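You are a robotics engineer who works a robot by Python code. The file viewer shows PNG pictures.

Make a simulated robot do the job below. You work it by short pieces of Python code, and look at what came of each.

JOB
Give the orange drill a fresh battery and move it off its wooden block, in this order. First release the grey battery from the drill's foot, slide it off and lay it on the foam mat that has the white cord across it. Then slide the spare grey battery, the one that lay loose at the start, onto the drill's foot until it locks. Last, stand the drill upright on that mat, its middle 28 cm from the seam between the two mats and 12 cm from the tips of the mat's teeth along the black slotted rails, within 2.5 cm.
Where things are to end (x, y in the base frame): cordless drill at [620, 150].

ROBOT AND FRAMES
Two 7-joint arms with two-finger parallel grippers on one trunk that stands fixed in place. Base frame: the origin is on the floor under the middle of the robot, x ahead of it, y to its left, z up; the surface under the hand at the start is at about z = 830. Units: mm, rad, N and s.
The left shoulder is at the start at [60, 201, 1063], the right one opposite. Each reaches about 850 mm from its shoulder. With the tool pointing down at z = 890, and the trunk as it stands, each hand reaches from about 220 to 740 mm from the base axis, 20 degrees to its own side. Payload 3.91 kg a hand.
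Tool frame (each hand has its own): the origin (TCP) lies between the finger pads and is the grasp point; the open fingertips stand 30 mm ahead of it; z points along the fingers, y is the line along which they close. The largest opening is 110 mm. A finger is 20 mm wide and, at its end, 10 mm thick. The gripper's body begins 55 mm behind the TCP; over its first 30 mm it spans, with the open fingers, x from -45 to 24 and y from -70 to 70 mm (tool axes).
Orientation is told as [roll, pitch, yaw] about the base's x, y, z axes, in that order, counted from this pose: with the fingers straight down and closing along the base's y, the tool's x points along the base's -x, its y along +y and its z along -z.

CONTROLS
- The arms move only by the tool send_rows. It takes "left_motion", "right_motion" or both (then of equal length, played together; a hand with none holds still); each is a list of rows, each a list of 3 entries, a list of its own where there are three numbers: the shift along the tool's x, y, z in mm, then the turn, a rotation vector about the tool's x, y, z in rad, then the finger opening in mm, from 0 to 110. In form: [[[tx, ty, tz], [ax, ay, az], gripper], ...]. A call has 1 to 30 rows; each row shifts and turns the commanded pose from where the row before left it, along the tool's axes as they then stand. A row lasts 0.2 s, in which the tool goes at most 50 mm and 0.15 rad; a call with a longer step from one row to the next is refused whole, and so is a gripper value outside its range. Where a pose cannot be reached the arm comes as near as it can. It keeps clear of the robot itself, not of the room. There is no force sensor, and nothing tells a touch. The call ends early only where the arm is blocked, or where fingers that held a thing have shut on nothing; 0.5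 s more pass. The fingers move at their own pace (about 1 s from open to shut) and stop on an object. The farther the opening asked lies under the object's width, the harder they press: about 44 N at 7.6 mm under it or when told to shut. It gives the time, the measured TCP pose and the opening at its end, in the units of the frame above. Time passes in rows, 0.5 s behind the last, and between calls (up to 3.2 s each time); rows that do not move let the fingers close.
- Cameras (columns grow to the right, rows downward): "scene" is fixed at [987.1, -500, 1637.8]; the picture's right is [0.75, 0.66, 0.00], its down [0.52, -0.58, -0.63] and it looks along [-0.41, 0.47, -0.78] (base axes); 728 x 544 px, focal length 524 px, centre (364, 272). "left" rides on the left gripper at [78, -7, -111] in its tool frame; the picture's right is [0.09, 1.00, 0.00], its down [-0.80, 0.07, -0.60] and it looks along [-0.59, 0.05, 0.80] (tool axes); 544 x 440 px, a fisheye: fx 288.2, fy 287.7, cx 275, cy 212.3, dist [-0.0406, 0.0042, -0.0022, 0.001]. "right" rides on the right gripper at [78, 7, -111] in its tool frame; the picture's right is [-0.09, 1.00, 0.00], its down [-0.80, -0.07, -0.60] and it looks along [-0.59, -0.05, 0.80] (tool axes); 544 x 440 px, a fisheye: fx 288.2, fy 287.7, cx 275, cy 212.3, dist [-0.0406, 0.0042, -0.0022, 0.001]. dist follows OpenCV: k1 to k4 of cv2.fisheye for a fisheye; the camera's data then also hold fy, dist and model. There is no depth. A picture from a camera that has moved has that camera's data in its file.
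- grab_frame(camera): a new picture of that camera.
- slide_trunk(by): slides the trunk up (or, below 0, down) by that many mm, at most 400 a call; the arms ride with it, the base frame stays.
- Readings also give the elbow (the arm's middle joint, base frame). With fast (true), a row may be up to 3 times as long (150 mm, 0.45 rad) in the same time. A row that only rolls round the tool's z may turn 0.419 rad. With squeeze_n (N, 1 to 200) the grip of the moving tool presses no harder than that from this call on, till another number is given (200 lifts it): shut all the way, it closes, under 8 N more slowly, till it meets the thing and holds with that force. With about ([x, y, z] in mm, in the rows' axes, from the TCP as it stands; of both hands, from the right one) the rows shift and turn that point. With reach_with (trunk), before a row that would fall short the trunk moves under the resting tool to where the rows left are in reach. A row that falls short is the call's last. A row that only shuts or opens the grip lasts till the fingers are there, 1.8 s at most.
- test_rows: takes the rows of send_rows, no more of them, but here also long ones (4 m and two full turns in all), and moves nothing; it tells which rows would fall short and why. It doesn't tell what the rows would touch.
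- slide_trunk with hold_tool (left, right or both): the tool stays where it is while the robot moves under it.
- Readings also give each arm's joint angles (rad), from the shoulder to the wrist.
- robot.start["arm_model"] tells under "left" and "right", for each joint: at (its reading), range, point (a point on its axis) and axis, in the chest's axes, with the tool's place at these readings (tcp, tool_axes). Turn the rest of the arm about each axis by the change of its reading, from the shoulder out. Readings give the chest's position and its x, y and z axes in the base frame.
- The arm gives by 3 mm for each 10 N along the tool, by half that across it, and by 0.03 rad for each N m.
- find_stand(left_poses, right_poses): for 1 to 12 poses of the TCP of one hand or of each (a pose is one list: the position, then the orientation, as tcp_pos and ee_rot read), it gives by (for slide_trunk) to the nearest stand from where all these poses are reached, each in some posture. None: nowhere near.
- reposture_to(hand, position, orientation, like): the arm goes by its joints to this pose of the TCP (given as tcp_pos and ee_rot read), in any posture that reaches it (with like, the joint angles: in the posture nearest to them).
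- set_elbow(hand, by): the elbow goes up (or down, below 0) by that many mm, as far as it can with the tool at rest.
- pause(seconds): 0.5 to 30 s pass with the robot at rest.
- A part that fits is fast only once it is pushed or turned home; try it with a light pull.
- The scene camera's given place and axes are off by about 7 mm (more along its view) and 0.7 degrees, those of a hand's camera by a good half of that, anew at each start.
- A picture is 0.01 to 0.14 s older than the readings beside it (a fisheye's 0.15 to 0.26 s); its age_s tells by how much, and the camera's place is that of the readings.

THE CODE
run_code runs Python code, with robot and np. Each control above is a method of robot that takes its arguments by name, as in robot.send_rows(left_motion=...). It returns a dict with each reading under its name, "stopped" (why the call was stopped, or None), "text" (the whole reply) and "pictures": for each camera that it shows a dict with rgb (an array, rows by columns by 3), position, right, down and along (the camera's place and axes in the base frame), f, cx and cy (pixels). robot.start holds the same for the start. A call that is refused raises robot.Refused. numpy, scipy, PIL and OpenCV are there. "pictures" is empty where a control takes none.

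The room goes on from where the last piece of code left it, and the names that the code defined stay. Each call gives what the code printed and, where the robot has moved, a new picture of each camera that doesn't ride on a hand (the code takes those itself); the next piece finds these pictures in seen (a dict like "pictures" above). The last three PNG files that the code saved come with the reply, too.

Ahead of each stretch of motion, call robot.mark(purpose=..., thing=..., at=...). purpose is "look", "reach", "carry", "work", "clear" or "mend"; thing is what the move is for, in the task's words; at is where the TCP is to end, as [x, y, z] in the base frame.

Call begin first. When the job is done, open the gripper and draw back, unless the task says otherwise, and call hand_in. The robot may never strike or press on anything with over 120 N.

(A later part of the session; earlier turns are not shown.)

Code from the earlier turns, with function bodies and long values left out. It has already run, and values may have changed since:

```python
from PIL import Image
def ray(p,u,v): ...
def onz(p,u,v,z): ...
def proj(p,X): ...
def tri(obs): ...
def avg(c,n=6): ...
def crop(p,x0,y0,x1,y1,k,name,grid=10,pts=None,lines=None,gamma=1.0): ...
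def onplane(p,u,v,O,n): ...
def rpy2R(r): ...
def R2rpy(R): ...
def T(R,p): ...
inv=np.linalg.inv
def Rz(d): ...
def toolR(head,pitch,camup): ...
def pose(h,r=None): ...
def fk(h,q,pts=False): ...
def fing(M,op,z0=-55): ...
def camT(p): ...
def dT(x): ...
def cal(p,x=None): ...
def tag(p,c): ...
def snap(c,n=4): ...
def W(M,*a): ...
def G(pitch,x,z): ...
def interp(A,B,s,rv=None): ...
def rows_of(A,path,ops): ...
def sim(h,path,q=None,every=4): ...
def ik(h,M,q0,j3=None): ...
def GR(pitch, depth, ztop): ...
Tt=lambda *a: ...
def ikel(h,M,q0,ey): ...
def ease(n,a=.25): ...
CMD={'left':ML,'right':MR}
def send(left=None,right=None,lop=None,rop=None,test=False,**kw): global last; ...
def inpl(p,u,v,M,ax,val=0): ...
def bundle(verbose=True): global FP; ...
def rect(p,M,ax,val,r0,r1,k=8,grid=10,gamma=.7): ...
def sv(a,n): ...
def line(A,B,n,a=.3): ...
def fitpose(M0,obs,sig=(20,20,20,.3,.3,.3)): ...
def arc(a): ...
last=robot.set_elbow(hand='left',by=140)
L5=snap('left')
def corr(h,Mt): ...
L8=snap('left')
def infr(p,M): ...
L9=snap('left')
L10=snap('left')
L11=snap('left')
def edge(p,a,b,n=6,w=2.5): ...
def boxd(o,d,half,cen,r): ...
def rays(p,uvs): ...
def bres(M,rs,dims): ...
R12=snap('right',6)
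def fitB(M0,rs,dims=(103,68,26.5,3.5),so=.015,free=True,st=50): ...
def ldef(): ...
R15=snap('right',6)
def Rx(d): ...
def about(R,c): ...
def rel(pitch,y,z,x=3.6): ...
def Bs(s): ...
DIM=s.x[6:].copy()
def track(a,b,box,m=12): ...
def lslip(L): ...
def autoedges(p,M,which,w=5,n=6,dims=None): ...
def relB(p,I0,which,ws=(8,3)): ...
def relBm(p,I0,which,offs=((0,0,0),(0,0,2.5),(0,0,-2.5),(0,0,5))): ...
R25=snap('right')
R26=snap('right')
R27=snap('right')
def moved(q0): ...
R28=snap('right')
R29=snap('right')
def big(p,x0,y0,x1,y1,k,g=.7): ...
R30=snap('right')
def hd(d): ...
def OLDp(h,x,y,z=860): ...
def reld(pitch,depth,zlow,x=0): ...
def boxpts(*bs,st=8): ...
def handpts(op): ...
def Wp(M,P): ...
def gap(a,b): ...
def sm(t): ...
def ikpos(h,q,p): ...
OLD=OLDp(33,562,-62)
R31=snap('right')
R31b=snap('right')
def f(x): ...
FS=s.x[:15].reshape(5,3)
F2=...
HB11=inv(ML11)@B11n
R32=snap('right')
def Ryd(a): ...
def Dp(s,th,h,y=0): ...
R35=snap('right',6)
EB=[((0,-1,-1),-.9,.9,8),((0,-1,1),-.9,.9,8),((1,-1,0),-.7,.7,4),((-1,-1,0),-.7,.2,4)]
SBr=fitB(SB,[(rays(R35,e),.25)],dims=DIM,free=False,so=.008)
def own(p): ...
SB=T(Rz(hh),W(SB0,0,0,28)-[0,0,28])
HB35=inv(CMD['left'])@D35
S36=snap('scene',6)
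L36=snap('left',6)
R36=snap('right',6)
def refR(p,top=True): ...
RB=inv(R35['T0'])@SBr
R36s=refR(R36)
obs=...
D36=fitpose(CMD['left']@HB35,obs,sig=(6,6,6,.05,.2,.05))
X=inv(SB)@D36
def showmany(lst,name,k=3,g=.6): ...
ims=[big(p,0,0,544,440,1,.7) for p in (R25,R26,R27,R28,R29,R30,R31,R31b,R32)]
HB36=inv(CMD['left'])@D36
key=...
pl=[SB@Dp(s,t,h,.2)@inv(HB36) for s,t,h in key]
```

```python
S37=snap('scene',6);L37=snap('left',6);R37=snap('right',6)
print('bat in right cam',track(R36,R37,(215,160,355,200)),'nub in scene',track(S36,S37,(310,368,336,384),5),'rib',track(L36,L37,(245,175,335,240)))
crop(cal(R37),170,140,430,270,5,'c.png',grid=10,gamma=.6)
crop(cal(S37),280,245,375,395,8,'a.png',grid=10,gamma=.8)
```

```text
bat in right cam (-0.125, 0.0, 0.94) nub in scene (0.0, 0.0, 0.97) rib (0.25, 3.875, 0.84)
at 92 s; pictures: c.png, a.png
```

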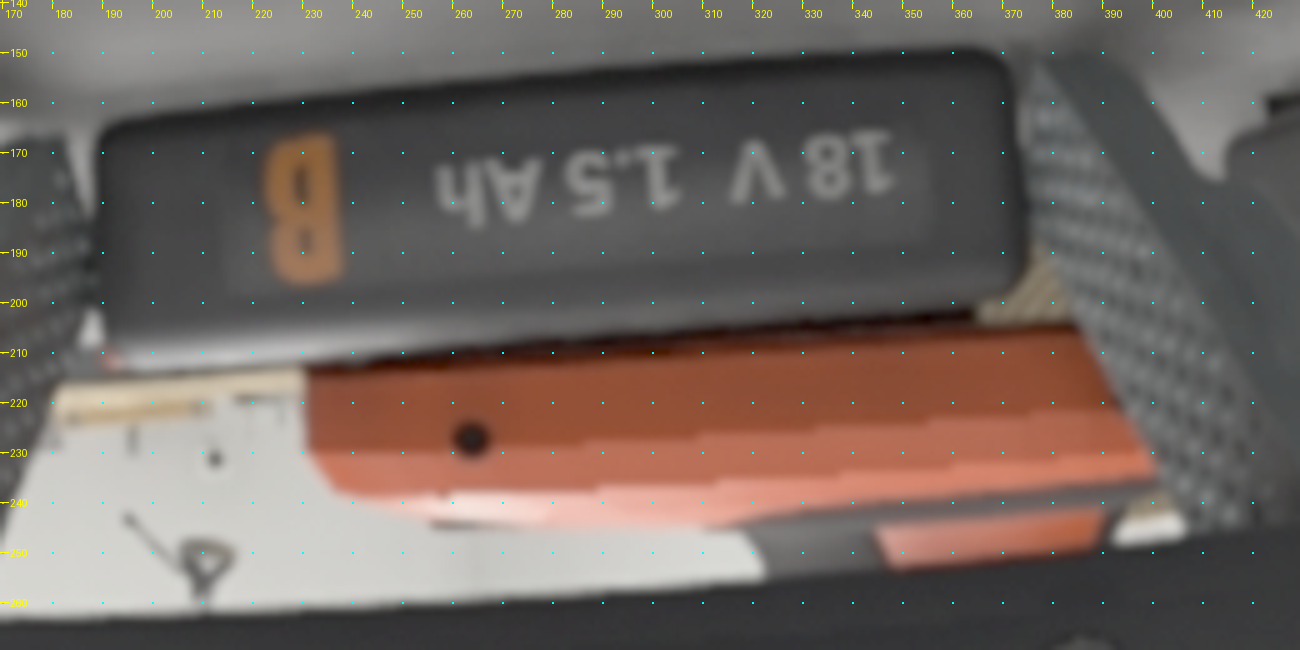

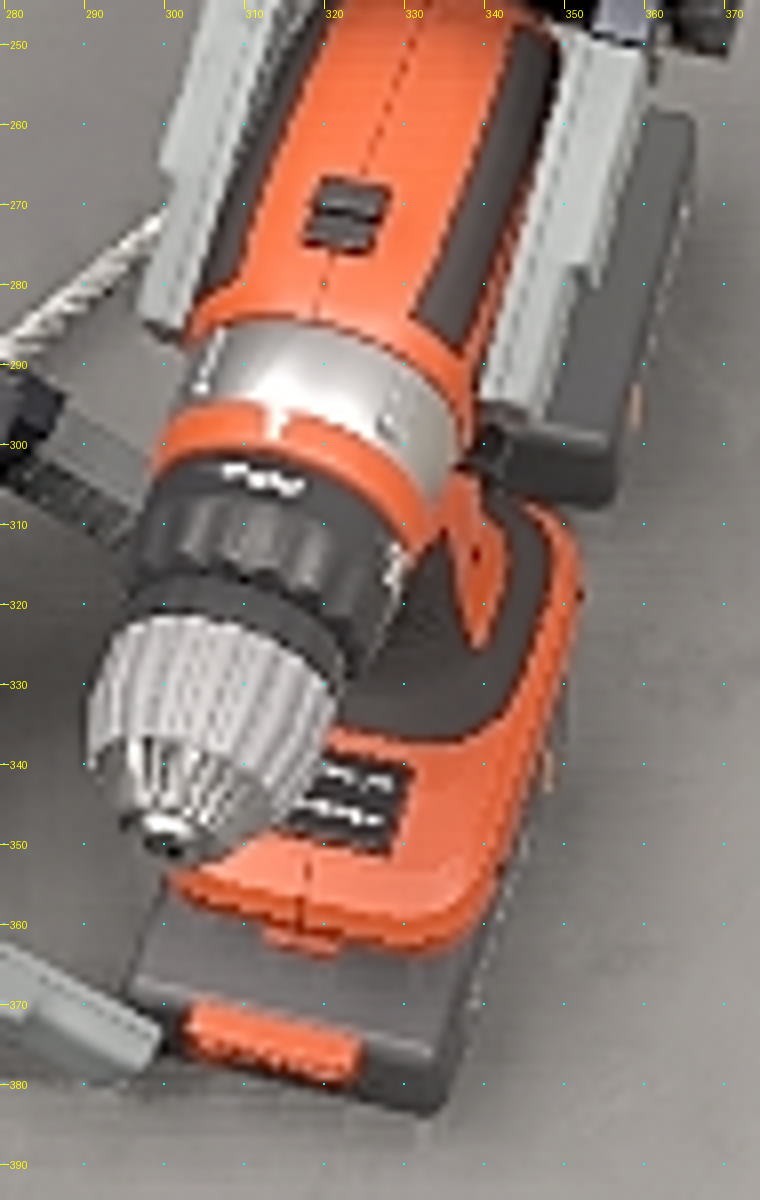

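```python
R37s=refR(R37)
obs=[(S37,F2['tip'],(300.5,350.3)),(S37,F2['Y'],(313.6,297.5)),(S37,F2['sw'],(322.5,271.2)),(R37s,FS[1],(263.7,227.3)),(S37,F2['seam'],(317.9,352.7))]
D37=fitpose(CMD['left']@HB36,obs,sig=(6,6,6,.05,.2,.05));X=inv(SB)@D37;print(X.round(3),W(X,54,0,29.5),W(X,-53,0,29.5))
print('screw',inpl(R37s,263.7,227.3,SB,1,-36.5))
for uv in edge(R37s,(245,214.5),(378,204.3),7,1.8): print('R',inpl(R37s,*uv,SB,1,-36.3))
for uv in edge(S37,(342.5,352),(350.5,323),5,1.5): print(inpl(S37,*uv,SB,2,31.5))
print('toe seam',inpl(S37,316.8,358,SB,2,39),inpl(S37,317,360.3,SB,2,33))
```

```text
fitB [ 0.3  0.2 -0.2] [-0.17 -0.09  0.07] [ 0. -0.] [ 0.4  0.  -0.1  0.2 -0.3  0.2 -0.6 -0.1  0.5 -0.1 -0.3  0.7  0.1 -0.8  0.1  0.4  0.  -0.1 -1.1  0.3]
fit [-2.3 -1.2 -0.7] [-0.36  1.16  0.59] [-0.4 -0.2  0.4  0.1 -0.1  0.5 -0.3 -0.1  0.4 -1.2]
[[  1.     -0.01    0.015 -24.121]
 [  0.01    1.      0.006  -1.036]
 [ -0.015  -0.006   1.     -0.088]
 [  0.      0.      0.      1.   ]] [30.313 -0.297 28.592] [-76.669  -1.391  30.208]
screw [ 10.4 -36.5  38.1]
R [ 19.6 -36.3  30.8]
R [  8.  -36.3  31.1]
R [ -3.3 -36.3  31.3]
R [-14.6 -36.3  31.5]
R [-26.1 -36.3  31.7]
R [-37.9 -36.3  31.7]
R [-50.2 -36.3  30.3]
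[ 5.2 34.7 31.5]
[-9.2 36.3 31.5]
[-23.9  35.8  31.5]
[-38.9  35.8  31.5]
[-54.2  34.4  31.5]
toe seam [30.7 -0.8 39. ] [31.6 -0.6 33. ]
at 92 s; pictures: none, as the robot has not moved
```

```python
HB37=inv(CMD['left'])@D37
def Dc(s,th,h,y=0): return Tt(s,y,h)@about(Ryd(th),[-10,0,31])
key=[(-22.5,.3,.4),(-19.5,-.1,.4),(-15.5,-.3,.4),(-11.5,-.4,.4),(-7.5,-.5,.3),(-4,-.6,.2),(-1,-.7,.1),(1.5,-.8,0),(3,-.8,0)]
pl=[SB@Dc(s,t,h,0)@inv(HB37) for s,t,h in key]
robot.mark(purpose='work',thing="slide the spare battery onto the drill's foot until it locks",at=pl[-1][:3,3].round().tolist())
send(left=pl)
```

```text
time: 94.6
left_tcp_pos: [622.7, -175.1, 1003.4]
left_ee_rot: [-0.088, -1.199, -1.039]
left_opening: 56.7
left_joint angles: [-0.002, 1.189, 0.707, 1.29, 0.23, 0.147, -1.316]
left_elbow: [374.4, 243.6, 1177.8]
right_tcp_pos: [585.0, -221.7, 857.9]
right_ee_rot: [0.021, -0.945, 0.45]
right_opening: 103.1
right_joint angles: [0.464, 0.829, 0.208, 1.841, -0.846, -0.358, -0.082]
right_elbow: [284.3, -382.1, 1237.2]
left joints allow a turn about the tool's z of: [2.793, -5.061]
trunk travel left (down, up): [-507.0, 83.0]
chest position: [3.8, -1.7, 1062.0]
chest axes: [[1.0, 0.0, -0.0032], [0.0, 1.0, 0.001], [0.0032, -0.001, 1.0]]
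left err(tool) [-1.1 -0.8  0. ] [-0.01  0.13  0.54]
right err(tool) [ 0.  -1.5 -1.2] [-0.29 -0.14  0.39]
at 95 s; pictures: scene
```

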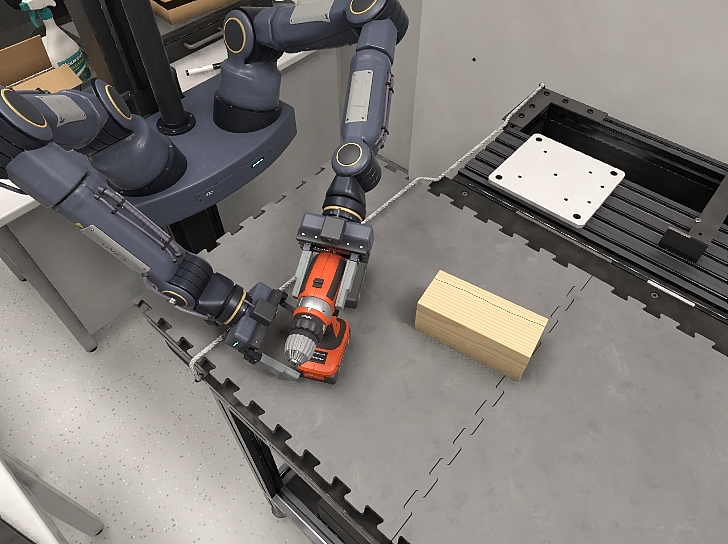

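```python
S38=snap('scene',6);L38=snap('left',6);R38=snap('right',6)
print('bat in right cam',track(R37,R38,(215,160,355,200)),'rib',track(L37,L38,(245,175,335,240)))
def dot(p,uv,r=7):
    u,v=np.round(uv).astype(int);a=p['rgb'][v-r:v+r+1,u-r:u+r+1,0].astype(float);w=np.clip((np.median(a)+a.min())/2-a,0,None);yy,xx=np.mgrid[-r:r+1,-r:r+1];return np.array([u+(w*xx).sum()/w.sum(),v+(w*yy).sum()/w.sum()])
R38s=refR(R38)
crop(cal(R38s),160,140,420,270,5,'c.png',grid=10,gamma=.6,pts=[W(SB,*f) for f in FS[:2]])
crop(cal(S38),275,255,375,400,8,'a.png',grid=10,gamma=.8,pts=[W(SB,*F2[k]) for k in ('tip','Y','sw','label')])
```

```text
bat in right cam (0.125, 0.0, 0.98) rib (-1.125, 3.25, 0.83)
fitB [ 0.3  0.3 -0.2] [-0.16 -0.09  0.05] [ 0. -0.] [ 0.2  0.1 -0.1  0.2 -0.3  0.2 -0.4 -0.1  0.7 -0.2 -0.4  0.5  0.1 -0.6  0.1  0.1  0.  -0.1 -0.5  0. ]
at 95 s; pictures: c.png, a.png
```

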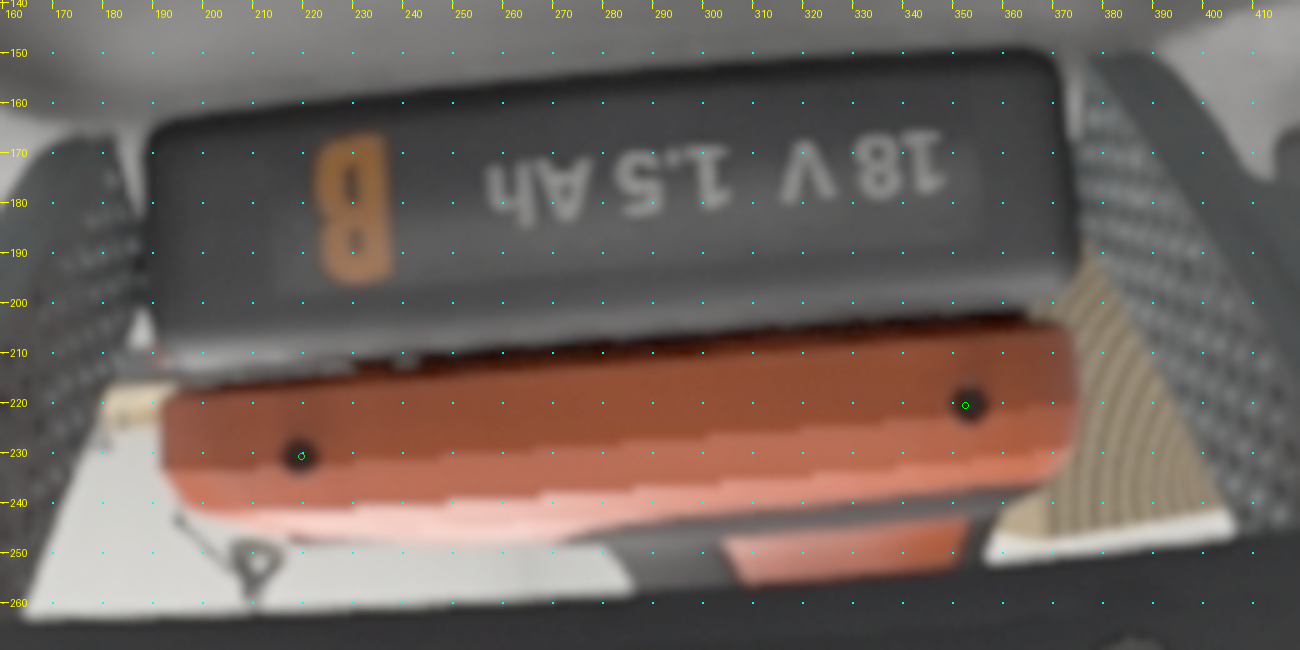

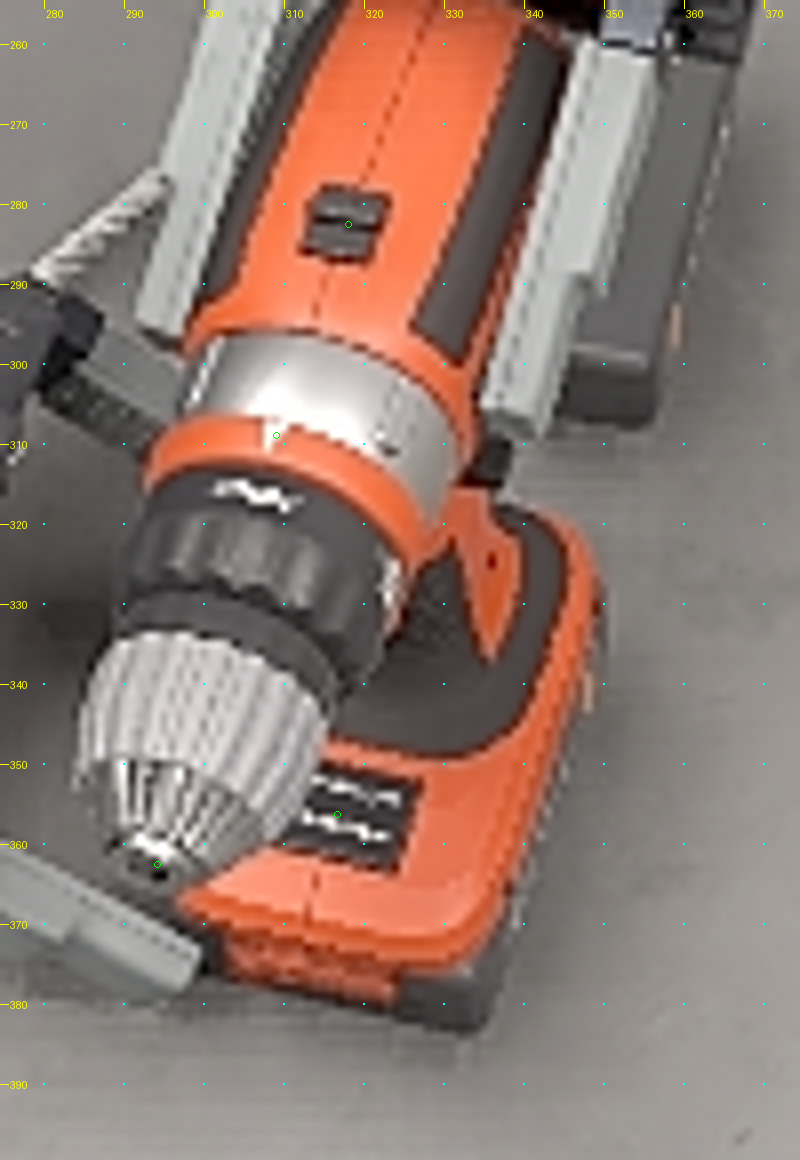

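```python
def scr(p):
    q=refR(p);return [inpl(q,*dot(q,proj(cal(q),W(SB,*f))[0]),SB,1,f[1])-f.round(1) for f in FS[:2]]
print(scr(R38),dot(R38,(219,231)),dot(R38,(353,220)))
C38=CMD['left'].copy();ex,ez=SB[:3,0],SB[:3,2]
pl=[Tt(*(ex*a-ez*a*.3))@C38 for a in (1.5,3.2,4.5)]
robot.mark(purpose='work',thing='press the spare battery home',at=pl[-1][:3,3].round().tolist())
send(left=pl)
R39=snap('right',6);L39=snap('left',4);S39=snap('scene',4)
print(scr(R39),dot(R39,(219,231)),dot(R39,(353,220)),track(R38,R39,(215,160,355,200)),track(R38,R39,(205,215,365,240)),'rib',track(L38,L39,(245,175,335,240)))
crop(cal(R39),160,140,420,270,5,'c.png',grid=10,gamma=.6)
```

```text
fitB [ 0.3  0.3 -0.2] [-0.16 -0.09  0.05] [ 0. -0.] [ 0.2  0.1 -0.1  0.2 -0.3  0.2 -0.4 -0.1  0.7 -0.2 -0.4  0.5  0.1 -0.6  0.1  0.1  0.  -0.1 -0.5  0. ]
[array([-0.6,  0. , -0.1]), array([ 0.1,  0. , -0.1])] [219.513 230.574] [353.514 220.257]
time: 95.5
left_tcp_pos: [624.0, -177.0, 1004.0]
left_ee_rot: [-0.097, -1.202, -1.033]
left_opening: 56.7
left_joint angles: [-0.005, 1.199, 0.71, 1.274, 0.229, 0.159, -1.316]
left_elbow: [376.5, 241.6, 1177.0]
right_tcp_pos: [584.4, -221.4, 860.0]
right_ee_rot: [0.041, -0.944, 0.426]
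right_opening: 103.1
right_joint angles: [0.475, 0.831, 0.222, 1.838, -0.855, -0.346, -0.065]
right_elbow: [283.3, -386.7, 1235.3]
left joints allow a turn about the tool's z of: [2.793, -5.061]
trunk travel left (down, up): [-507.0, 83.0]
chest position: [3.3, -1.3, 1062.1]
chest axes: [[1.0, 0.0001, -0.0027], [-0.0001, 1.0, 0.0006], [0.0027, -0.0006, 1.0]]
left err(tool) [-2.1 -0.7 -2.7] [ 0.19 -0.06  0.43]
right err(tool) [-1.4 -1.  -2.8] [-0.33 -0.1   1.2 ]
fitB [ 0.3  0.2 -0.3] [-0.19 -0.08  0.05] [ 0. -0.] [ 0.4  0.  -0.3  0.2  0.   0.1 -0.5 -0.2  0.6 -0.1 -0.5  0.5 -0.2 -0.4  0.2  0.3 -0.1 -0.2 -0.3 -0.1]
[array([-0.4,  0. , -0.3]), array([ 0.2,  0. , -0.4])] [219.248 230.1  ] [353.222 219.978] (0.0, 0.0, 1.0) (-0.625, -0.25, 0.99) rib (0.0, 3.5, 0.79)
at 96 s; pictures: scene, c.png
```

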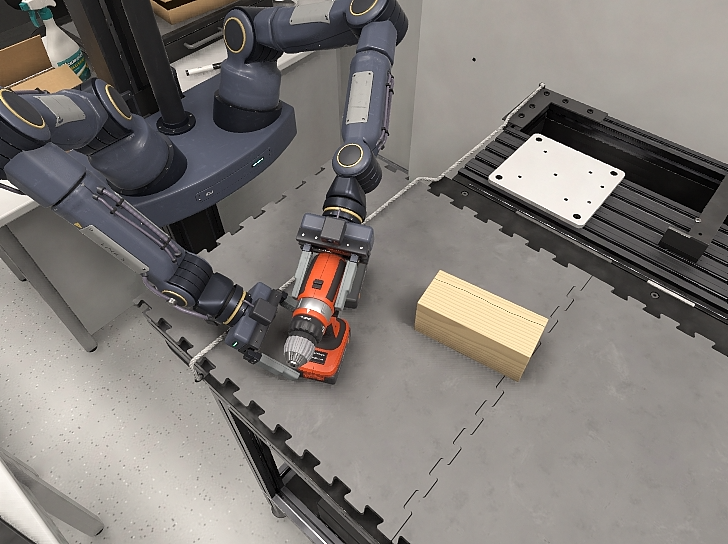

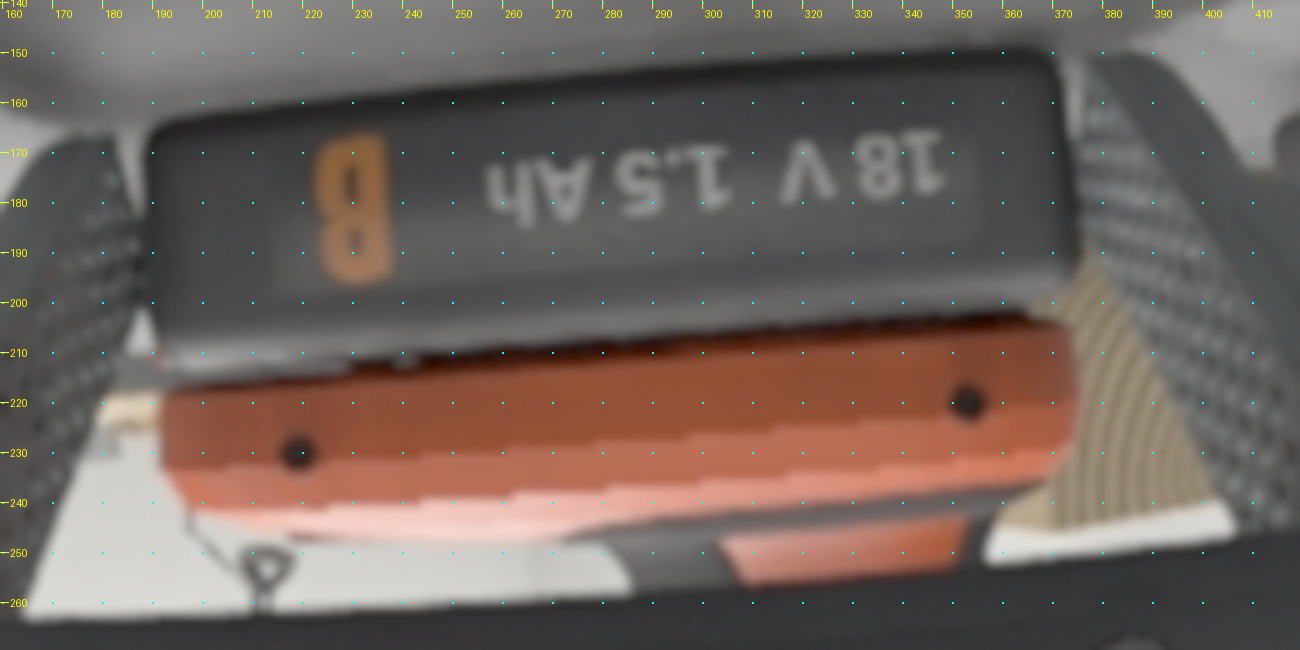

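```python
pl=[Tt(*(ex*a-ez*a*.3))@C38 for a in (3,0,-3.5,-6,-7)]
robot.mark(purpose='work',thing='light pull to check that the spare battery is locked',at=pl[-1][:3,3].round().tolist())
send(left=pl)
R40=snap('right',6);L40=snap('left',4);S40=snap('scene',4)
print(scr(R40),dot(R40,(219,231)),dot(R40,(353,220)),track(R38,R40,(215,160,355,200)),track(R38,R40,(205,215,365,240)),'rib',track(L38,L40,(245,175,335,240)))
crop(cal(R40),160,140,420,270,5,'c.png',grid=10,gamma=.6)
crop(cal(L40),130,80,430,300,3,'b.png',grid=20,gamma=.6)
crop(cal(S40),275,255,375,400,7,'a.png',grid=10,gamma=.8)
```

```text
time: 96.8
left_tcp_pos: [620.5, -172.1, 1003.7]
left_ee_rot: [-0.09, -1.214, -1.027]
left_opening: 56.7
left_joint angles: [0.024, 1.192, 0.737, 1.318, 0.223, 0.122, -1.33]
left_elbow: [376.5, 250.7, 1179.1]
right_tcp_pos: [583.8, -218.8, 859.1]
right_ee_rot: [0.001, -0.946, 0.473]
right_opening: 103.1
right_joint angles: [0.45, 0.826, 0.195, 1.848, -0.833, -0.365, -0.098]
right_elbow: [284.6, -381.3, 1244.2]
left joints allow a turn about the tool's z of: [2.793, -5.061]
trunk travel left (down, up): [-507.0, 83.0]
chest position: [3.8, -1.7, 1062.0]
chest axes: [[1.0, 0.0, -0.0032], [0.0, 1.0, 0.001], [0.0032, -0.001, 1.0]]
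left err(tool) [-0.6 -1.3  3.8] [-0.53 -0.75  0.37]
right err(tool) [-1.1  1.6 -1.7] [-0.21 -0.19 -0.38]
fitB [ 0.3  0.3 -0.3] [-0.2  -0.04  0.05] [-0. -0.] [ 0.3  0.1 -0.3  0.2  0.   0.3 -0.6 -0.1  0.5 -0.2 -0.4  0.5  0.1 -0.6  0.3  0.2 -0.1 -0.1 -0.5  0.1]
[array([-0.4,  0. , -0.3]), array([ 0.1,  0. , -0.3])] [219.362 230.225] [353.237 219.971] (0.0, 0.0, 1.0) (-0.625, -0.125, 0.98) rib (-0.25, 1.625, 0.78)
at 97 s; pictures: scene, c.png, b.png, a.png
```

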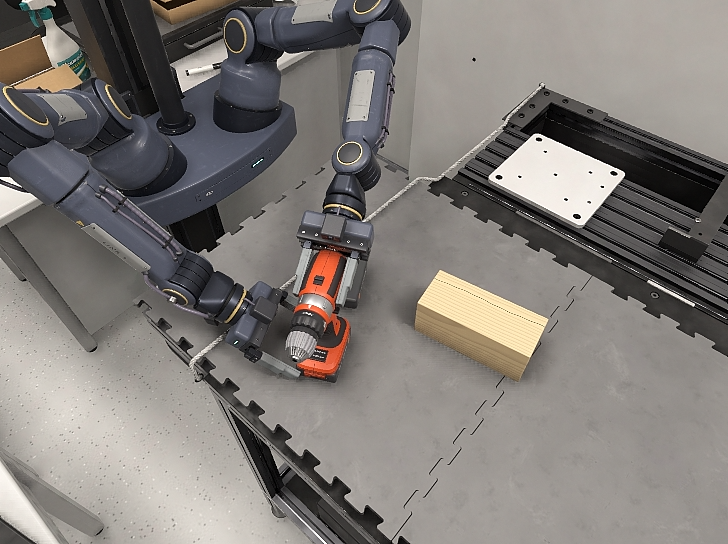

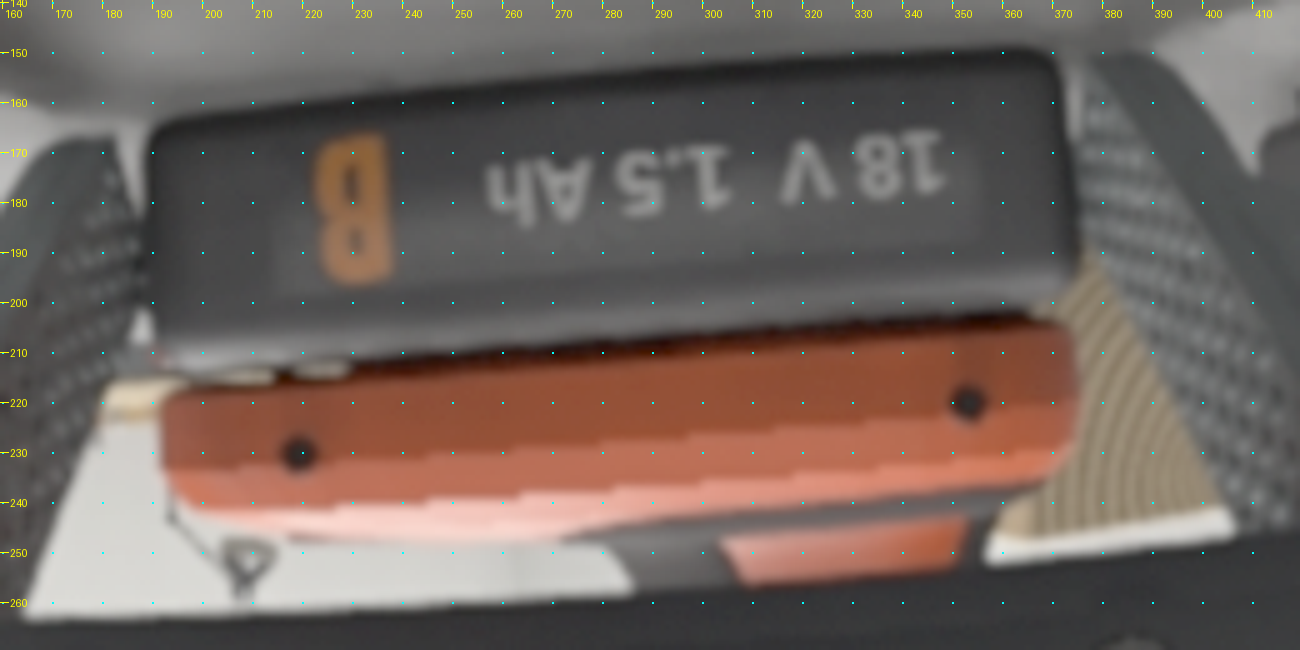

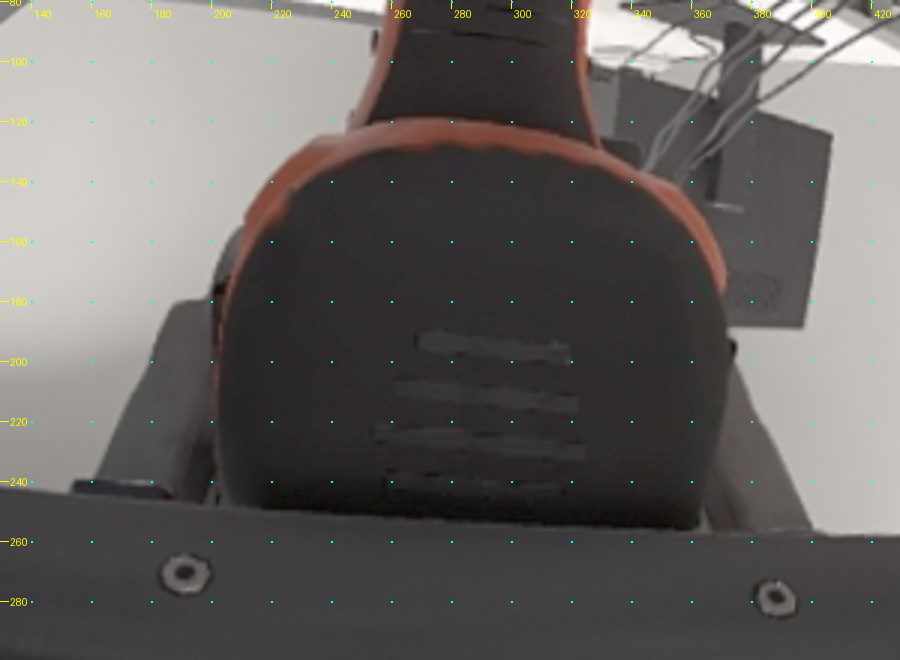

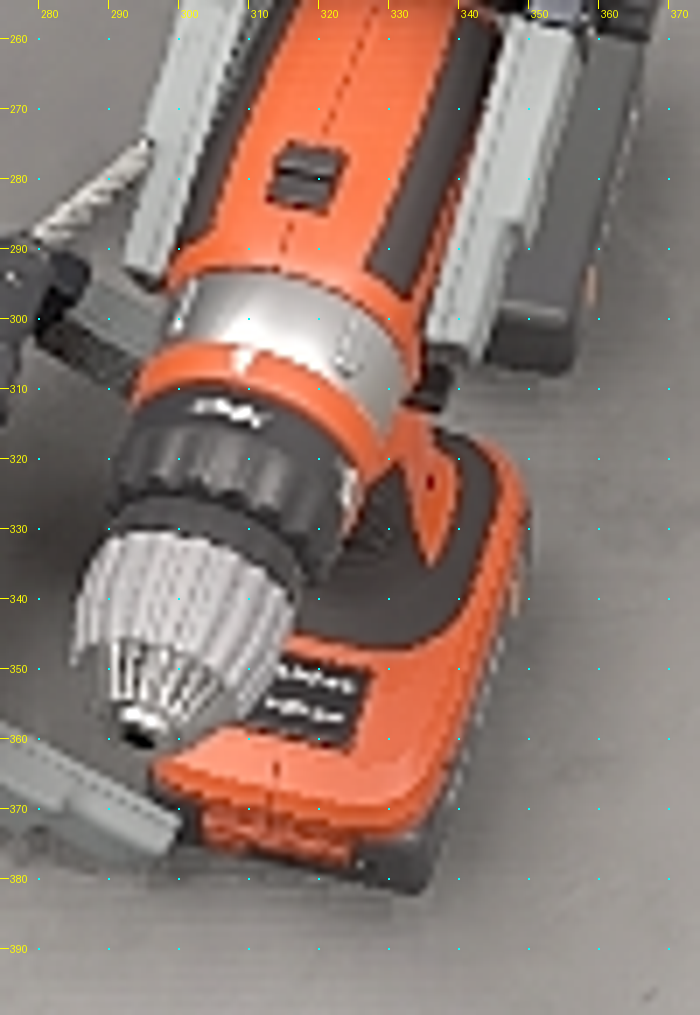

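```python
obs=[(S40,F2['tip'],(294.3,360)),(S40,F2['Y'],(309,305.7)),(S40,F2['sw'],(318.2,279.7)),(S40,F2['seam'],(313.8,363.8))]
D40=fitpose(SB@Tt(-3,0,.5),obs,sig=(3,2,1,.01,.015,.02));print((inv(SB)@D40).round(3))
HB40=inv(pose('left'))@D40;print(inv(HB40).round(3))
def goal(hdg,dz=0): return T(Rz(hdg),[620,150,830.7+dz])@Tt(-9,0,0)
DG=goal(-35)
crop(cal(S40),370,150,620,380,5,'a.png',grid=10,gamma=.8,lines=[((620,150,830.7),(900,150,830.7)),((620,150,830.7),(620,270,830.7))]+[(W(DG,*a),W(DG,*b)) for a,b in zip([(51,34.5,0),(51,-34.5,0),(-51,-34.5,0),(-51,34.5,0)],[(51,-34.5,0),(-51,-34.5,0),(-51,34.5,0),(51,34.5,0)])])
Cn=Tt(*(ex*-2+ez*1))@C38
D0=Cn@HB40;De=goal(-35,18);n=17
pl=[interp(CMD['left'],Cn,.5),Cn,Cn,Cn,Cn,Cn]
ts=(np.arange(n)+1)/n
for t in ts:
    s=sm((t-.1)/.85);M=interp(D0,De,s);M[2,3]=D0[2,3]+62*sm(t/.3)-(D0[2,3]+62-De[2,3])*sm((t-.68)/.32);M[0,3]-=12*np.sin(np.pi*s);pl.append(M@inv(HB40))
R0_=CMD['right'].copy();R1_=Tt(0,0,25)@R0_@Tt(0,0,-100)
pr=[R0_]*4+line(R0_,R1_,7);pr+=[pr[-1]]*(len(pl)-len(pr))
rop=[0]+[110]*(len(pl)-1)
blk=boxpts([(0,198),(0,84),(0,85)]);BLK=Wp(T(Rz(9.3),[719,-52,830]),blk);OLDP=Wp(OLD,boxpts([(-51,57),(-35,35),(-2,30)]))
bp=boxpts([(-53,57),(-37,37),(0,48)],[(-80,111),(-30,30),(130,196)])
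for i,(a,b) in enumerate(zip(pl,pr)):
    P=Wp(a@HB40,bp);print(i,(a@HB40)[:3,3].round(0),gap(P,BLK),gap(P,OLDP),gap(P,Wp(b,handpts(110))))
sim('left',pl);send(left=pl,right=pr,rop=rop,test=True)
```

```text
fit [ 4.2 -0.2  0.3] [ 0.27 -1.38  0.3 ] [ 0.  -0.5  0.2  0.6 -0.2  0.7  0.1 -0.8]
[[ 1.    -0.005 -0.024  1.201]
 [ 0.005  1.    -0.005 -0.191]
 [ 0.024  0.005  1.     0.78 ]
 [ 0.     0.     0.     1.   ]]
[[ -0.371   0.013   0.929 -23.665]
 [ -0.029   0.999  -0.025   0.027]
 [ -0.928  -0.036  -0.37  172.825]
 [  0.      0.      0.      1.   ]]
0 [ 632. -194.  831.] 110 41 1
1 [ 633. -196.  831.] 110 44 2
2 [ 633. -196.  831.] 110 44 2
3 [ 633. -196.  831.] 110 44 2
4 [ 633. -196.  831.] 110 44 3
5 [ 633. -196.  831.] 110 44 3
6 [ 633. -196.  837.] 110 44 19
7 [ 633. -195.  852.] 110 44 36
8 [ 632. -188.  870.] 106 37 54
9 [ 629. -172.  885.] 100 32 69
10 [ 626. -149.  893.] 93 31 80
11 [ 621. -121.  893.] 82 31 90
12 [617. -89. 893.] 67 31 105
13 [613. -54. 893.] 48 31 124
14 [611. -18. 893.] 40 31 147
15 [609.  19. 893.] 34 32 175
16 [609.  53. 893.] 31 44 204
17 [610.  85. 892.] 51 63 234
18 [611. 112. 885.] 68 82 260
19 [612. 134. 874.] 80 98 281
20 [612. 149. 862.] 85 110 296
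21 [613. 155. 853.] 79 116 303
22 [613. 155. 849.] 76 116 304
3 [ 0.01  1.19  0.71  1.29  0.23  0.15 -1.31] 0.0 [[376.0, 245.0, 1179.0], [541.0, 1.0, 1077.0]]
7 [-0.02  1.14  0.69  1.29  0.25  0.17 -1.28] 0.0 [[370.0, 243.0, 1196.0], [541.0, 1.0, 1098.0]]
11 [ 0.11  0.92  0.71  1.51  0.29  0.11 -1.23] 0.0 [[331.0, 298.0, 1243.0], [510.0, 64.0, 1140.0]]
15 [ 0.51  0.76  0.89  1.78  0.3   0.01 -1.26] 0.0 [[266.0, 390.0, 1254.0], [464.0, 177.0, 1141.0]]
19 [ 0.84  0.74  1.03  1.85  0.26  0.   -1.3 ] 0.0 [[215.0, 445.0, 1238.0], [443.0, 266.0, 1123.0]]
22 [ 0.91  0.81  1.04  1.86  0.22 -0.03 -1.34] 0.0 [[213.0, 461.0, 1214.0], [440.0, 282.0, 1097.0]]
every row is in reach
at 97 s; pictures: scene, a.png
```

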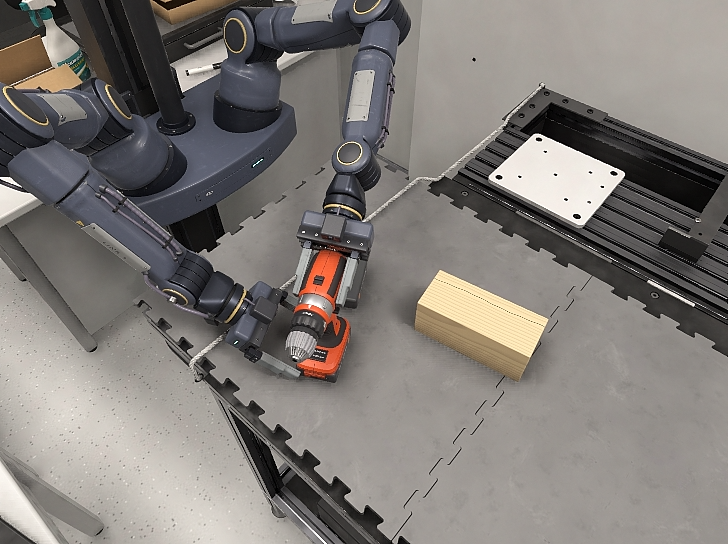

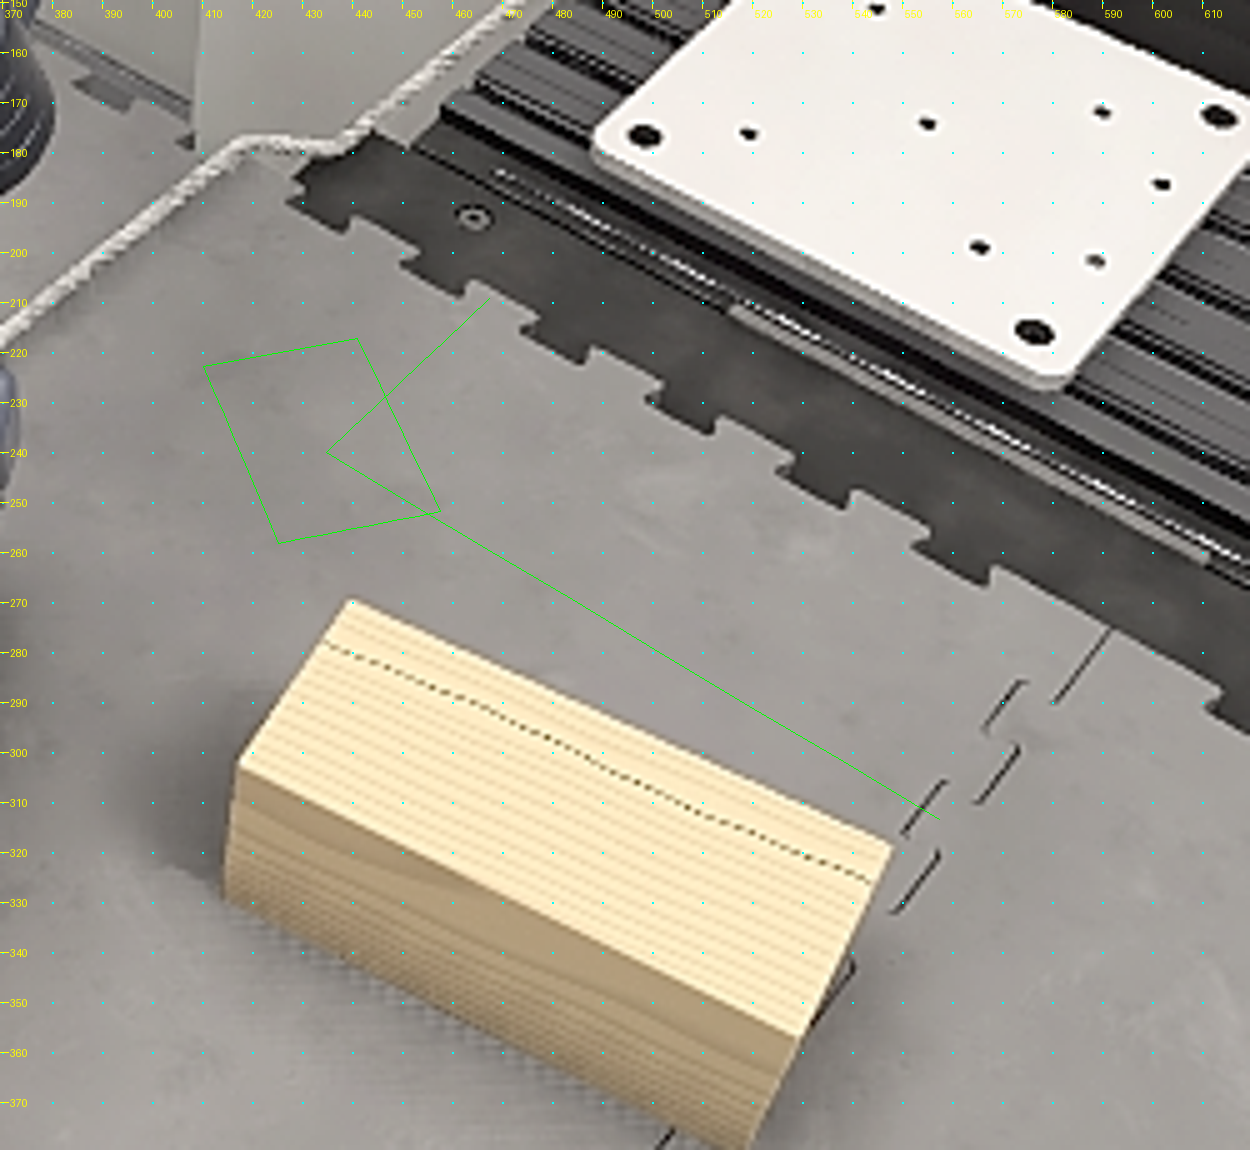

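```python
c=cal(S40)
print('table far corner',onz(c,543,85,830),onz(c,727,160,830),'wall corner at mat',onz(c,408,175,830),onz(c,350,144,830))
print('orig drill',(L11['L']@HB11).round(2),[ (p['L'][:3,3]).round(0).tolist() for p in (L5,L8,L9,L10,L11) if 'L' in p])
print(robot.start['text'][:700])
D40=SB@Tt(-2.5,0,.5)@T(Ryd(-.5),[0,0,0]);HB40=inv(pose('left'))@D40;print(inv(HB40).round(3))
for hdg in (-35,-20,-10):
    He=goal(hdg)@inv(HB40);print(hdg);q=np.array(last['left_joint angles'])
    sim('left',line(CMD['left'],He,10)+line(He,Tt(0,0,20)@He@Tt(0,0,-110),5),every=5)
crop(S40,300,0,728,220,3,'a.png',grid=20)
```

```text
table far corner [503.006 815.893 830.   ] [992.554 814.188 830.   ] wall corner at mat [452.362 274.933 830.   ] [274.022 272.424 830.   ]
orig drill [[  0.72   0.7    0.01 564.57]
 [ -0.7    0.72  -0.02 -11.46]
 [ -0.02   0.01   1.   911.99]
 [  0.     0.     0.     1.  ]] [[756.0, 20.0, 1004.0], [701.0, 44.0, 1121.0], [749.0, 20.0, 1086.0], [746.0, 18.0, 1103.0], [552.0, 0.0, 1082.0]]
time: 0.0
left_tcp_pos: [417.4, 155.3, 1168.6]
left_ee_rot: [0.001, 0.003, 0.0]
left_opening: 110.0
left_joint angles: [-0.337, 0.237, 0.079, 1.504, -0.339, 1.548, 0.449]
left_elbow: [136.1, 288.7, 1381.9]
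right_tcp_pos: [358.9, -116.1, 1223.7]
right_ee_rot: [0.001, 0.001, 0.001]
right_opening: 110.0
right_joint angles: [-0.813, 0.152, -0.243, 1.482, -0.258, 1.7, 0.56]
right_elbow: [96.4, -282.2, 1386.6]
trunk travel left (down, up): [-507.0, 83.0]
chest position: [1.7, -0.5, 1062.3]
chest axes: [[1.0, 0.0004, -0.0014], [-0.0004, 1.0, -0.0001], [0.0014, 0.0001, 1.0]]
[[ -0.356   0.008   0.934 -22.615]
 [ -0.027   0.999  -0.019  -1.095]
 [ -0.934  -0.031  -0.356 172.686]
 [  0.      0.      0.      1.   ]]
-35
4 [ 0.47  0.99  0.89  1.71  0.21 -0.06 -1.36] 0.0 [[315.0, 383.0, 1192.0], [485.0, 147.0, 1077.0]]
9 [ 0.93  0.89  1.06  1.88  0.17 -0.08 -1.37] 0.0 [[219.0, 470.0, 1191.0], [439.0, 280.0, 1076.0]]
14 [ 1.4   0.68  1.39  2.07  0.2   0.11 -1.33] 0.0 [[99.0, 485.0, 1239.0], [356.0, 341.0, 1135.0]]
-20
4 [ 0.41  0.97  0.85  1.78  0.24 -0.26 -1.29] 0.0 [[317.0, 371.0, 1204.0], [465.0, 126.0, 1077.0]]
9 [ 0.79  0.81  0.96  2.01  0.22 -0.48 -1.19] 0.0 [[236.0, 443.0, 1221.0], [411.0, 229.0, 1076.0]]
14 [ 1.26  0.49  1.33  2.28  0.19 -0.35 -1.02] 0.0 [[112.0, 445.0, 1290.0], [315.0, 266.0, 1135.0]]
-10
4 [ 0.36  0.95  0.82  1.81  0.28 -0.39 -1.25] 0.0 [[320.0, 359.0, 1212.0], [454.0, 111.0, 1077.0]]
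9 [ 0.63  0.78  0.86  2.05  0.32 -0.73 -1.11] 0.0 [[255.0, 413.0, 1240.0], [401.0, 191.0, 1076.0]]
14 [ 0.9   0.36  1.09  2.36  0.38 -0.64 -0.91] 0.0 [[137.0, 396.0, 1327.0], [300.0, 211.0, 1135.0]]
at 97 s; pictures: a.png
```

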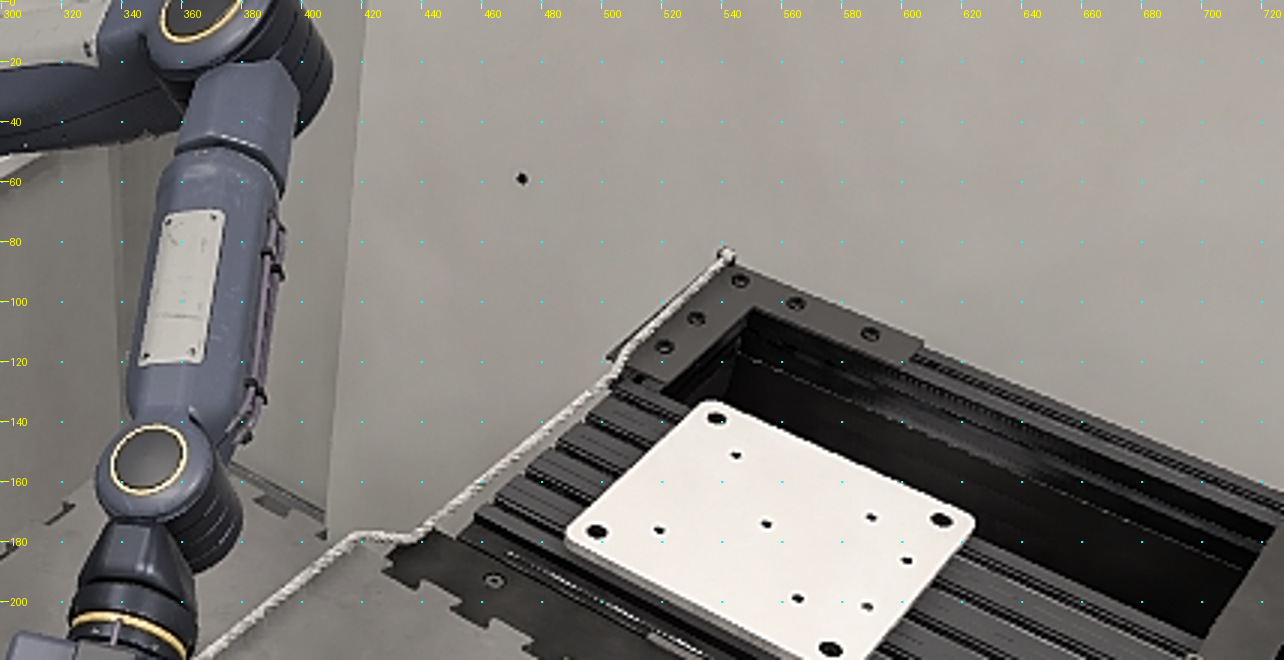

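```python
Cn=Tt(*(ex*-2+ez*1))@C38
R0_=CMD['right'].copy();R1_=Tt(0,0,10)@R0_@Tt(0,0,-100)
pr=[R0_]*4+line(R0_,R1_,6);pl=[interp(CMD['left'],Cn,.6)]+[Cn]*9
robot.mark(purpose='clear',thing='spare battery',at=R1_[:3,3].round().tolist())
r=send(left=pl,right=pr,rop=[0]+[110]*9)
assert r['stopped'] is None and r['right_opening']>109
D0=Cn@HB40;De=goal(-30,20);n=17;pl=[]
for t in (np.arange(n)+1)/n:
    s=sm((t-.1)/.85);M=interp(D0,De,s);M[2,3]=D0[2,3]+65*sm(t/.3)-(D0[2,3]+65-De[2,3])*sm((t-.68)/.32);M[0,3]-=12*np.sin(np.pi*s);pl.append(M@inv(HB40))
robot.mark(purpose='carry',thing='drill',at=(goal(-30)@inv(HB40))[:3,3].round().tolist())
r=send(left=pl)
```

```text
time: 100.0
left_tcp_pos: [622.1, -174.2, 1004.7]
left_ee_rot: [-0.114, -1.206, -1.015]
left_opening: 56.7
left_joint angles: [0.009, 1.194, 0.723, 1.293, 0.227, 0.148, -1.316]
left_elbow: [373.2, 248.1, 1179.0]
right_tcp_pos: [513.0, -258.6, 926.2]
right_ee_rot: [0.008, -0.945, 0.459]
right_opening: 110.1
right_joint angles: [0.714, 0.531, 0.38, 2.084, -1.11, -0.304, 0.122]
right_elbow: [190.1, -406.8, 1299.0]
left joints allow a turn about the tool's z of: [2.793, -5.061]
right joints allow a turn about the tool's z of: [6.109, -3.491]
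trunk travel left (down, up): [-507.0, 83.0]
chest position: [3.3, -1.8, 1062.1]
chest axes: [[1.0, 0.0, -0.0028], [0.0, 1.0, 0.001], [0.0028, -0.001, 1.0]]
left err(tool) [-1.7 -1.   0.8] [ 0.2  -0.32  0.08]
right err(tool) [ 0.4 -1.8 -0.9] [ 0.03 -0.13  0.09]
time: 104.6
left_tcp_pos: [591.7, 164.2, 1022.9]
left_ee_rot: [-0.095, -1.209, -0.441]
left_opening: 56.5
left_joint angles: [0.887, 0.806, 1.051, 1.929, 0.222, -0.197, -1.299]
left_elbow: [216.9, 459.3, 1220.4]
right_tcp_pos: [512.1, -258.1, 927.1]
right_ee_rot: [0.008, -0.945, 0.459]
right_opening: 110.1
right_joint angles: [0.735, 0.536, 0.407, 2.084, -1.094, -0.293, 0.099]
right_elbow: [187.4, -411.4, 1294.3]
left joints allow a turn about the tool's z of: [3.316, -6.109]
trunk travel left (down, up): [-507.0, 83.0]
chest position: [3.7, 0.6, 1063.0]
chest axes: [[1.0, 0.0, -0.0025], [0.0, 1.0, -0.0001], [0.0025, 0.0001, 1.0]]
left err(tool) [ 0.5 -0.7  0.2] [-0.04 -0.23 -0.15]
right err(tool) [-0.  -1.  -1.9] [ 0.03 -0.13  0.09]
at 105 s; pictures: scene
```

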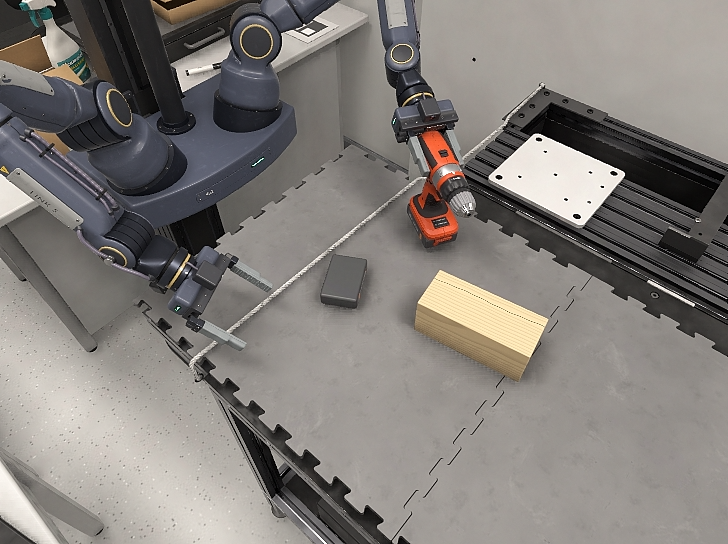

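```python
S41=snap('scene',6);L41=snap('left',4);R41=snap('right',6)
D41=pose('left')@HB40;print(D41.round(3),'rib',track(L40,L41,(245,185,335,240)))
crop(cal(S41),380,90,540,280,6,'a.png',grid=10,gamma=.8,pts=[W(D41,*F2[k]) for k in ('tip','Y','sw','label')]+[W(D41,*f) for f in FS[:2]])
crop(cal(R41),300,60,544,330,4,'c.png',grid=20,gamma=.7,pts=[W(D41,*f) for f in FS[:3]])
crop(cal(L41),130,0,430,300,3,'b.png',grid=20,gamma=.6)
```

```text
[[  0.867   0.498  -0.002 612.247]
 [ -0.498   0.867   0.004 153.221]
 [  0.004  -0.002   1.    850.301]
 [  0.      0.      0.      1.   ]] rib (-2.25, 5.0, 0.64)
at 105 s; pictures: a.png, c.png, b.png
```

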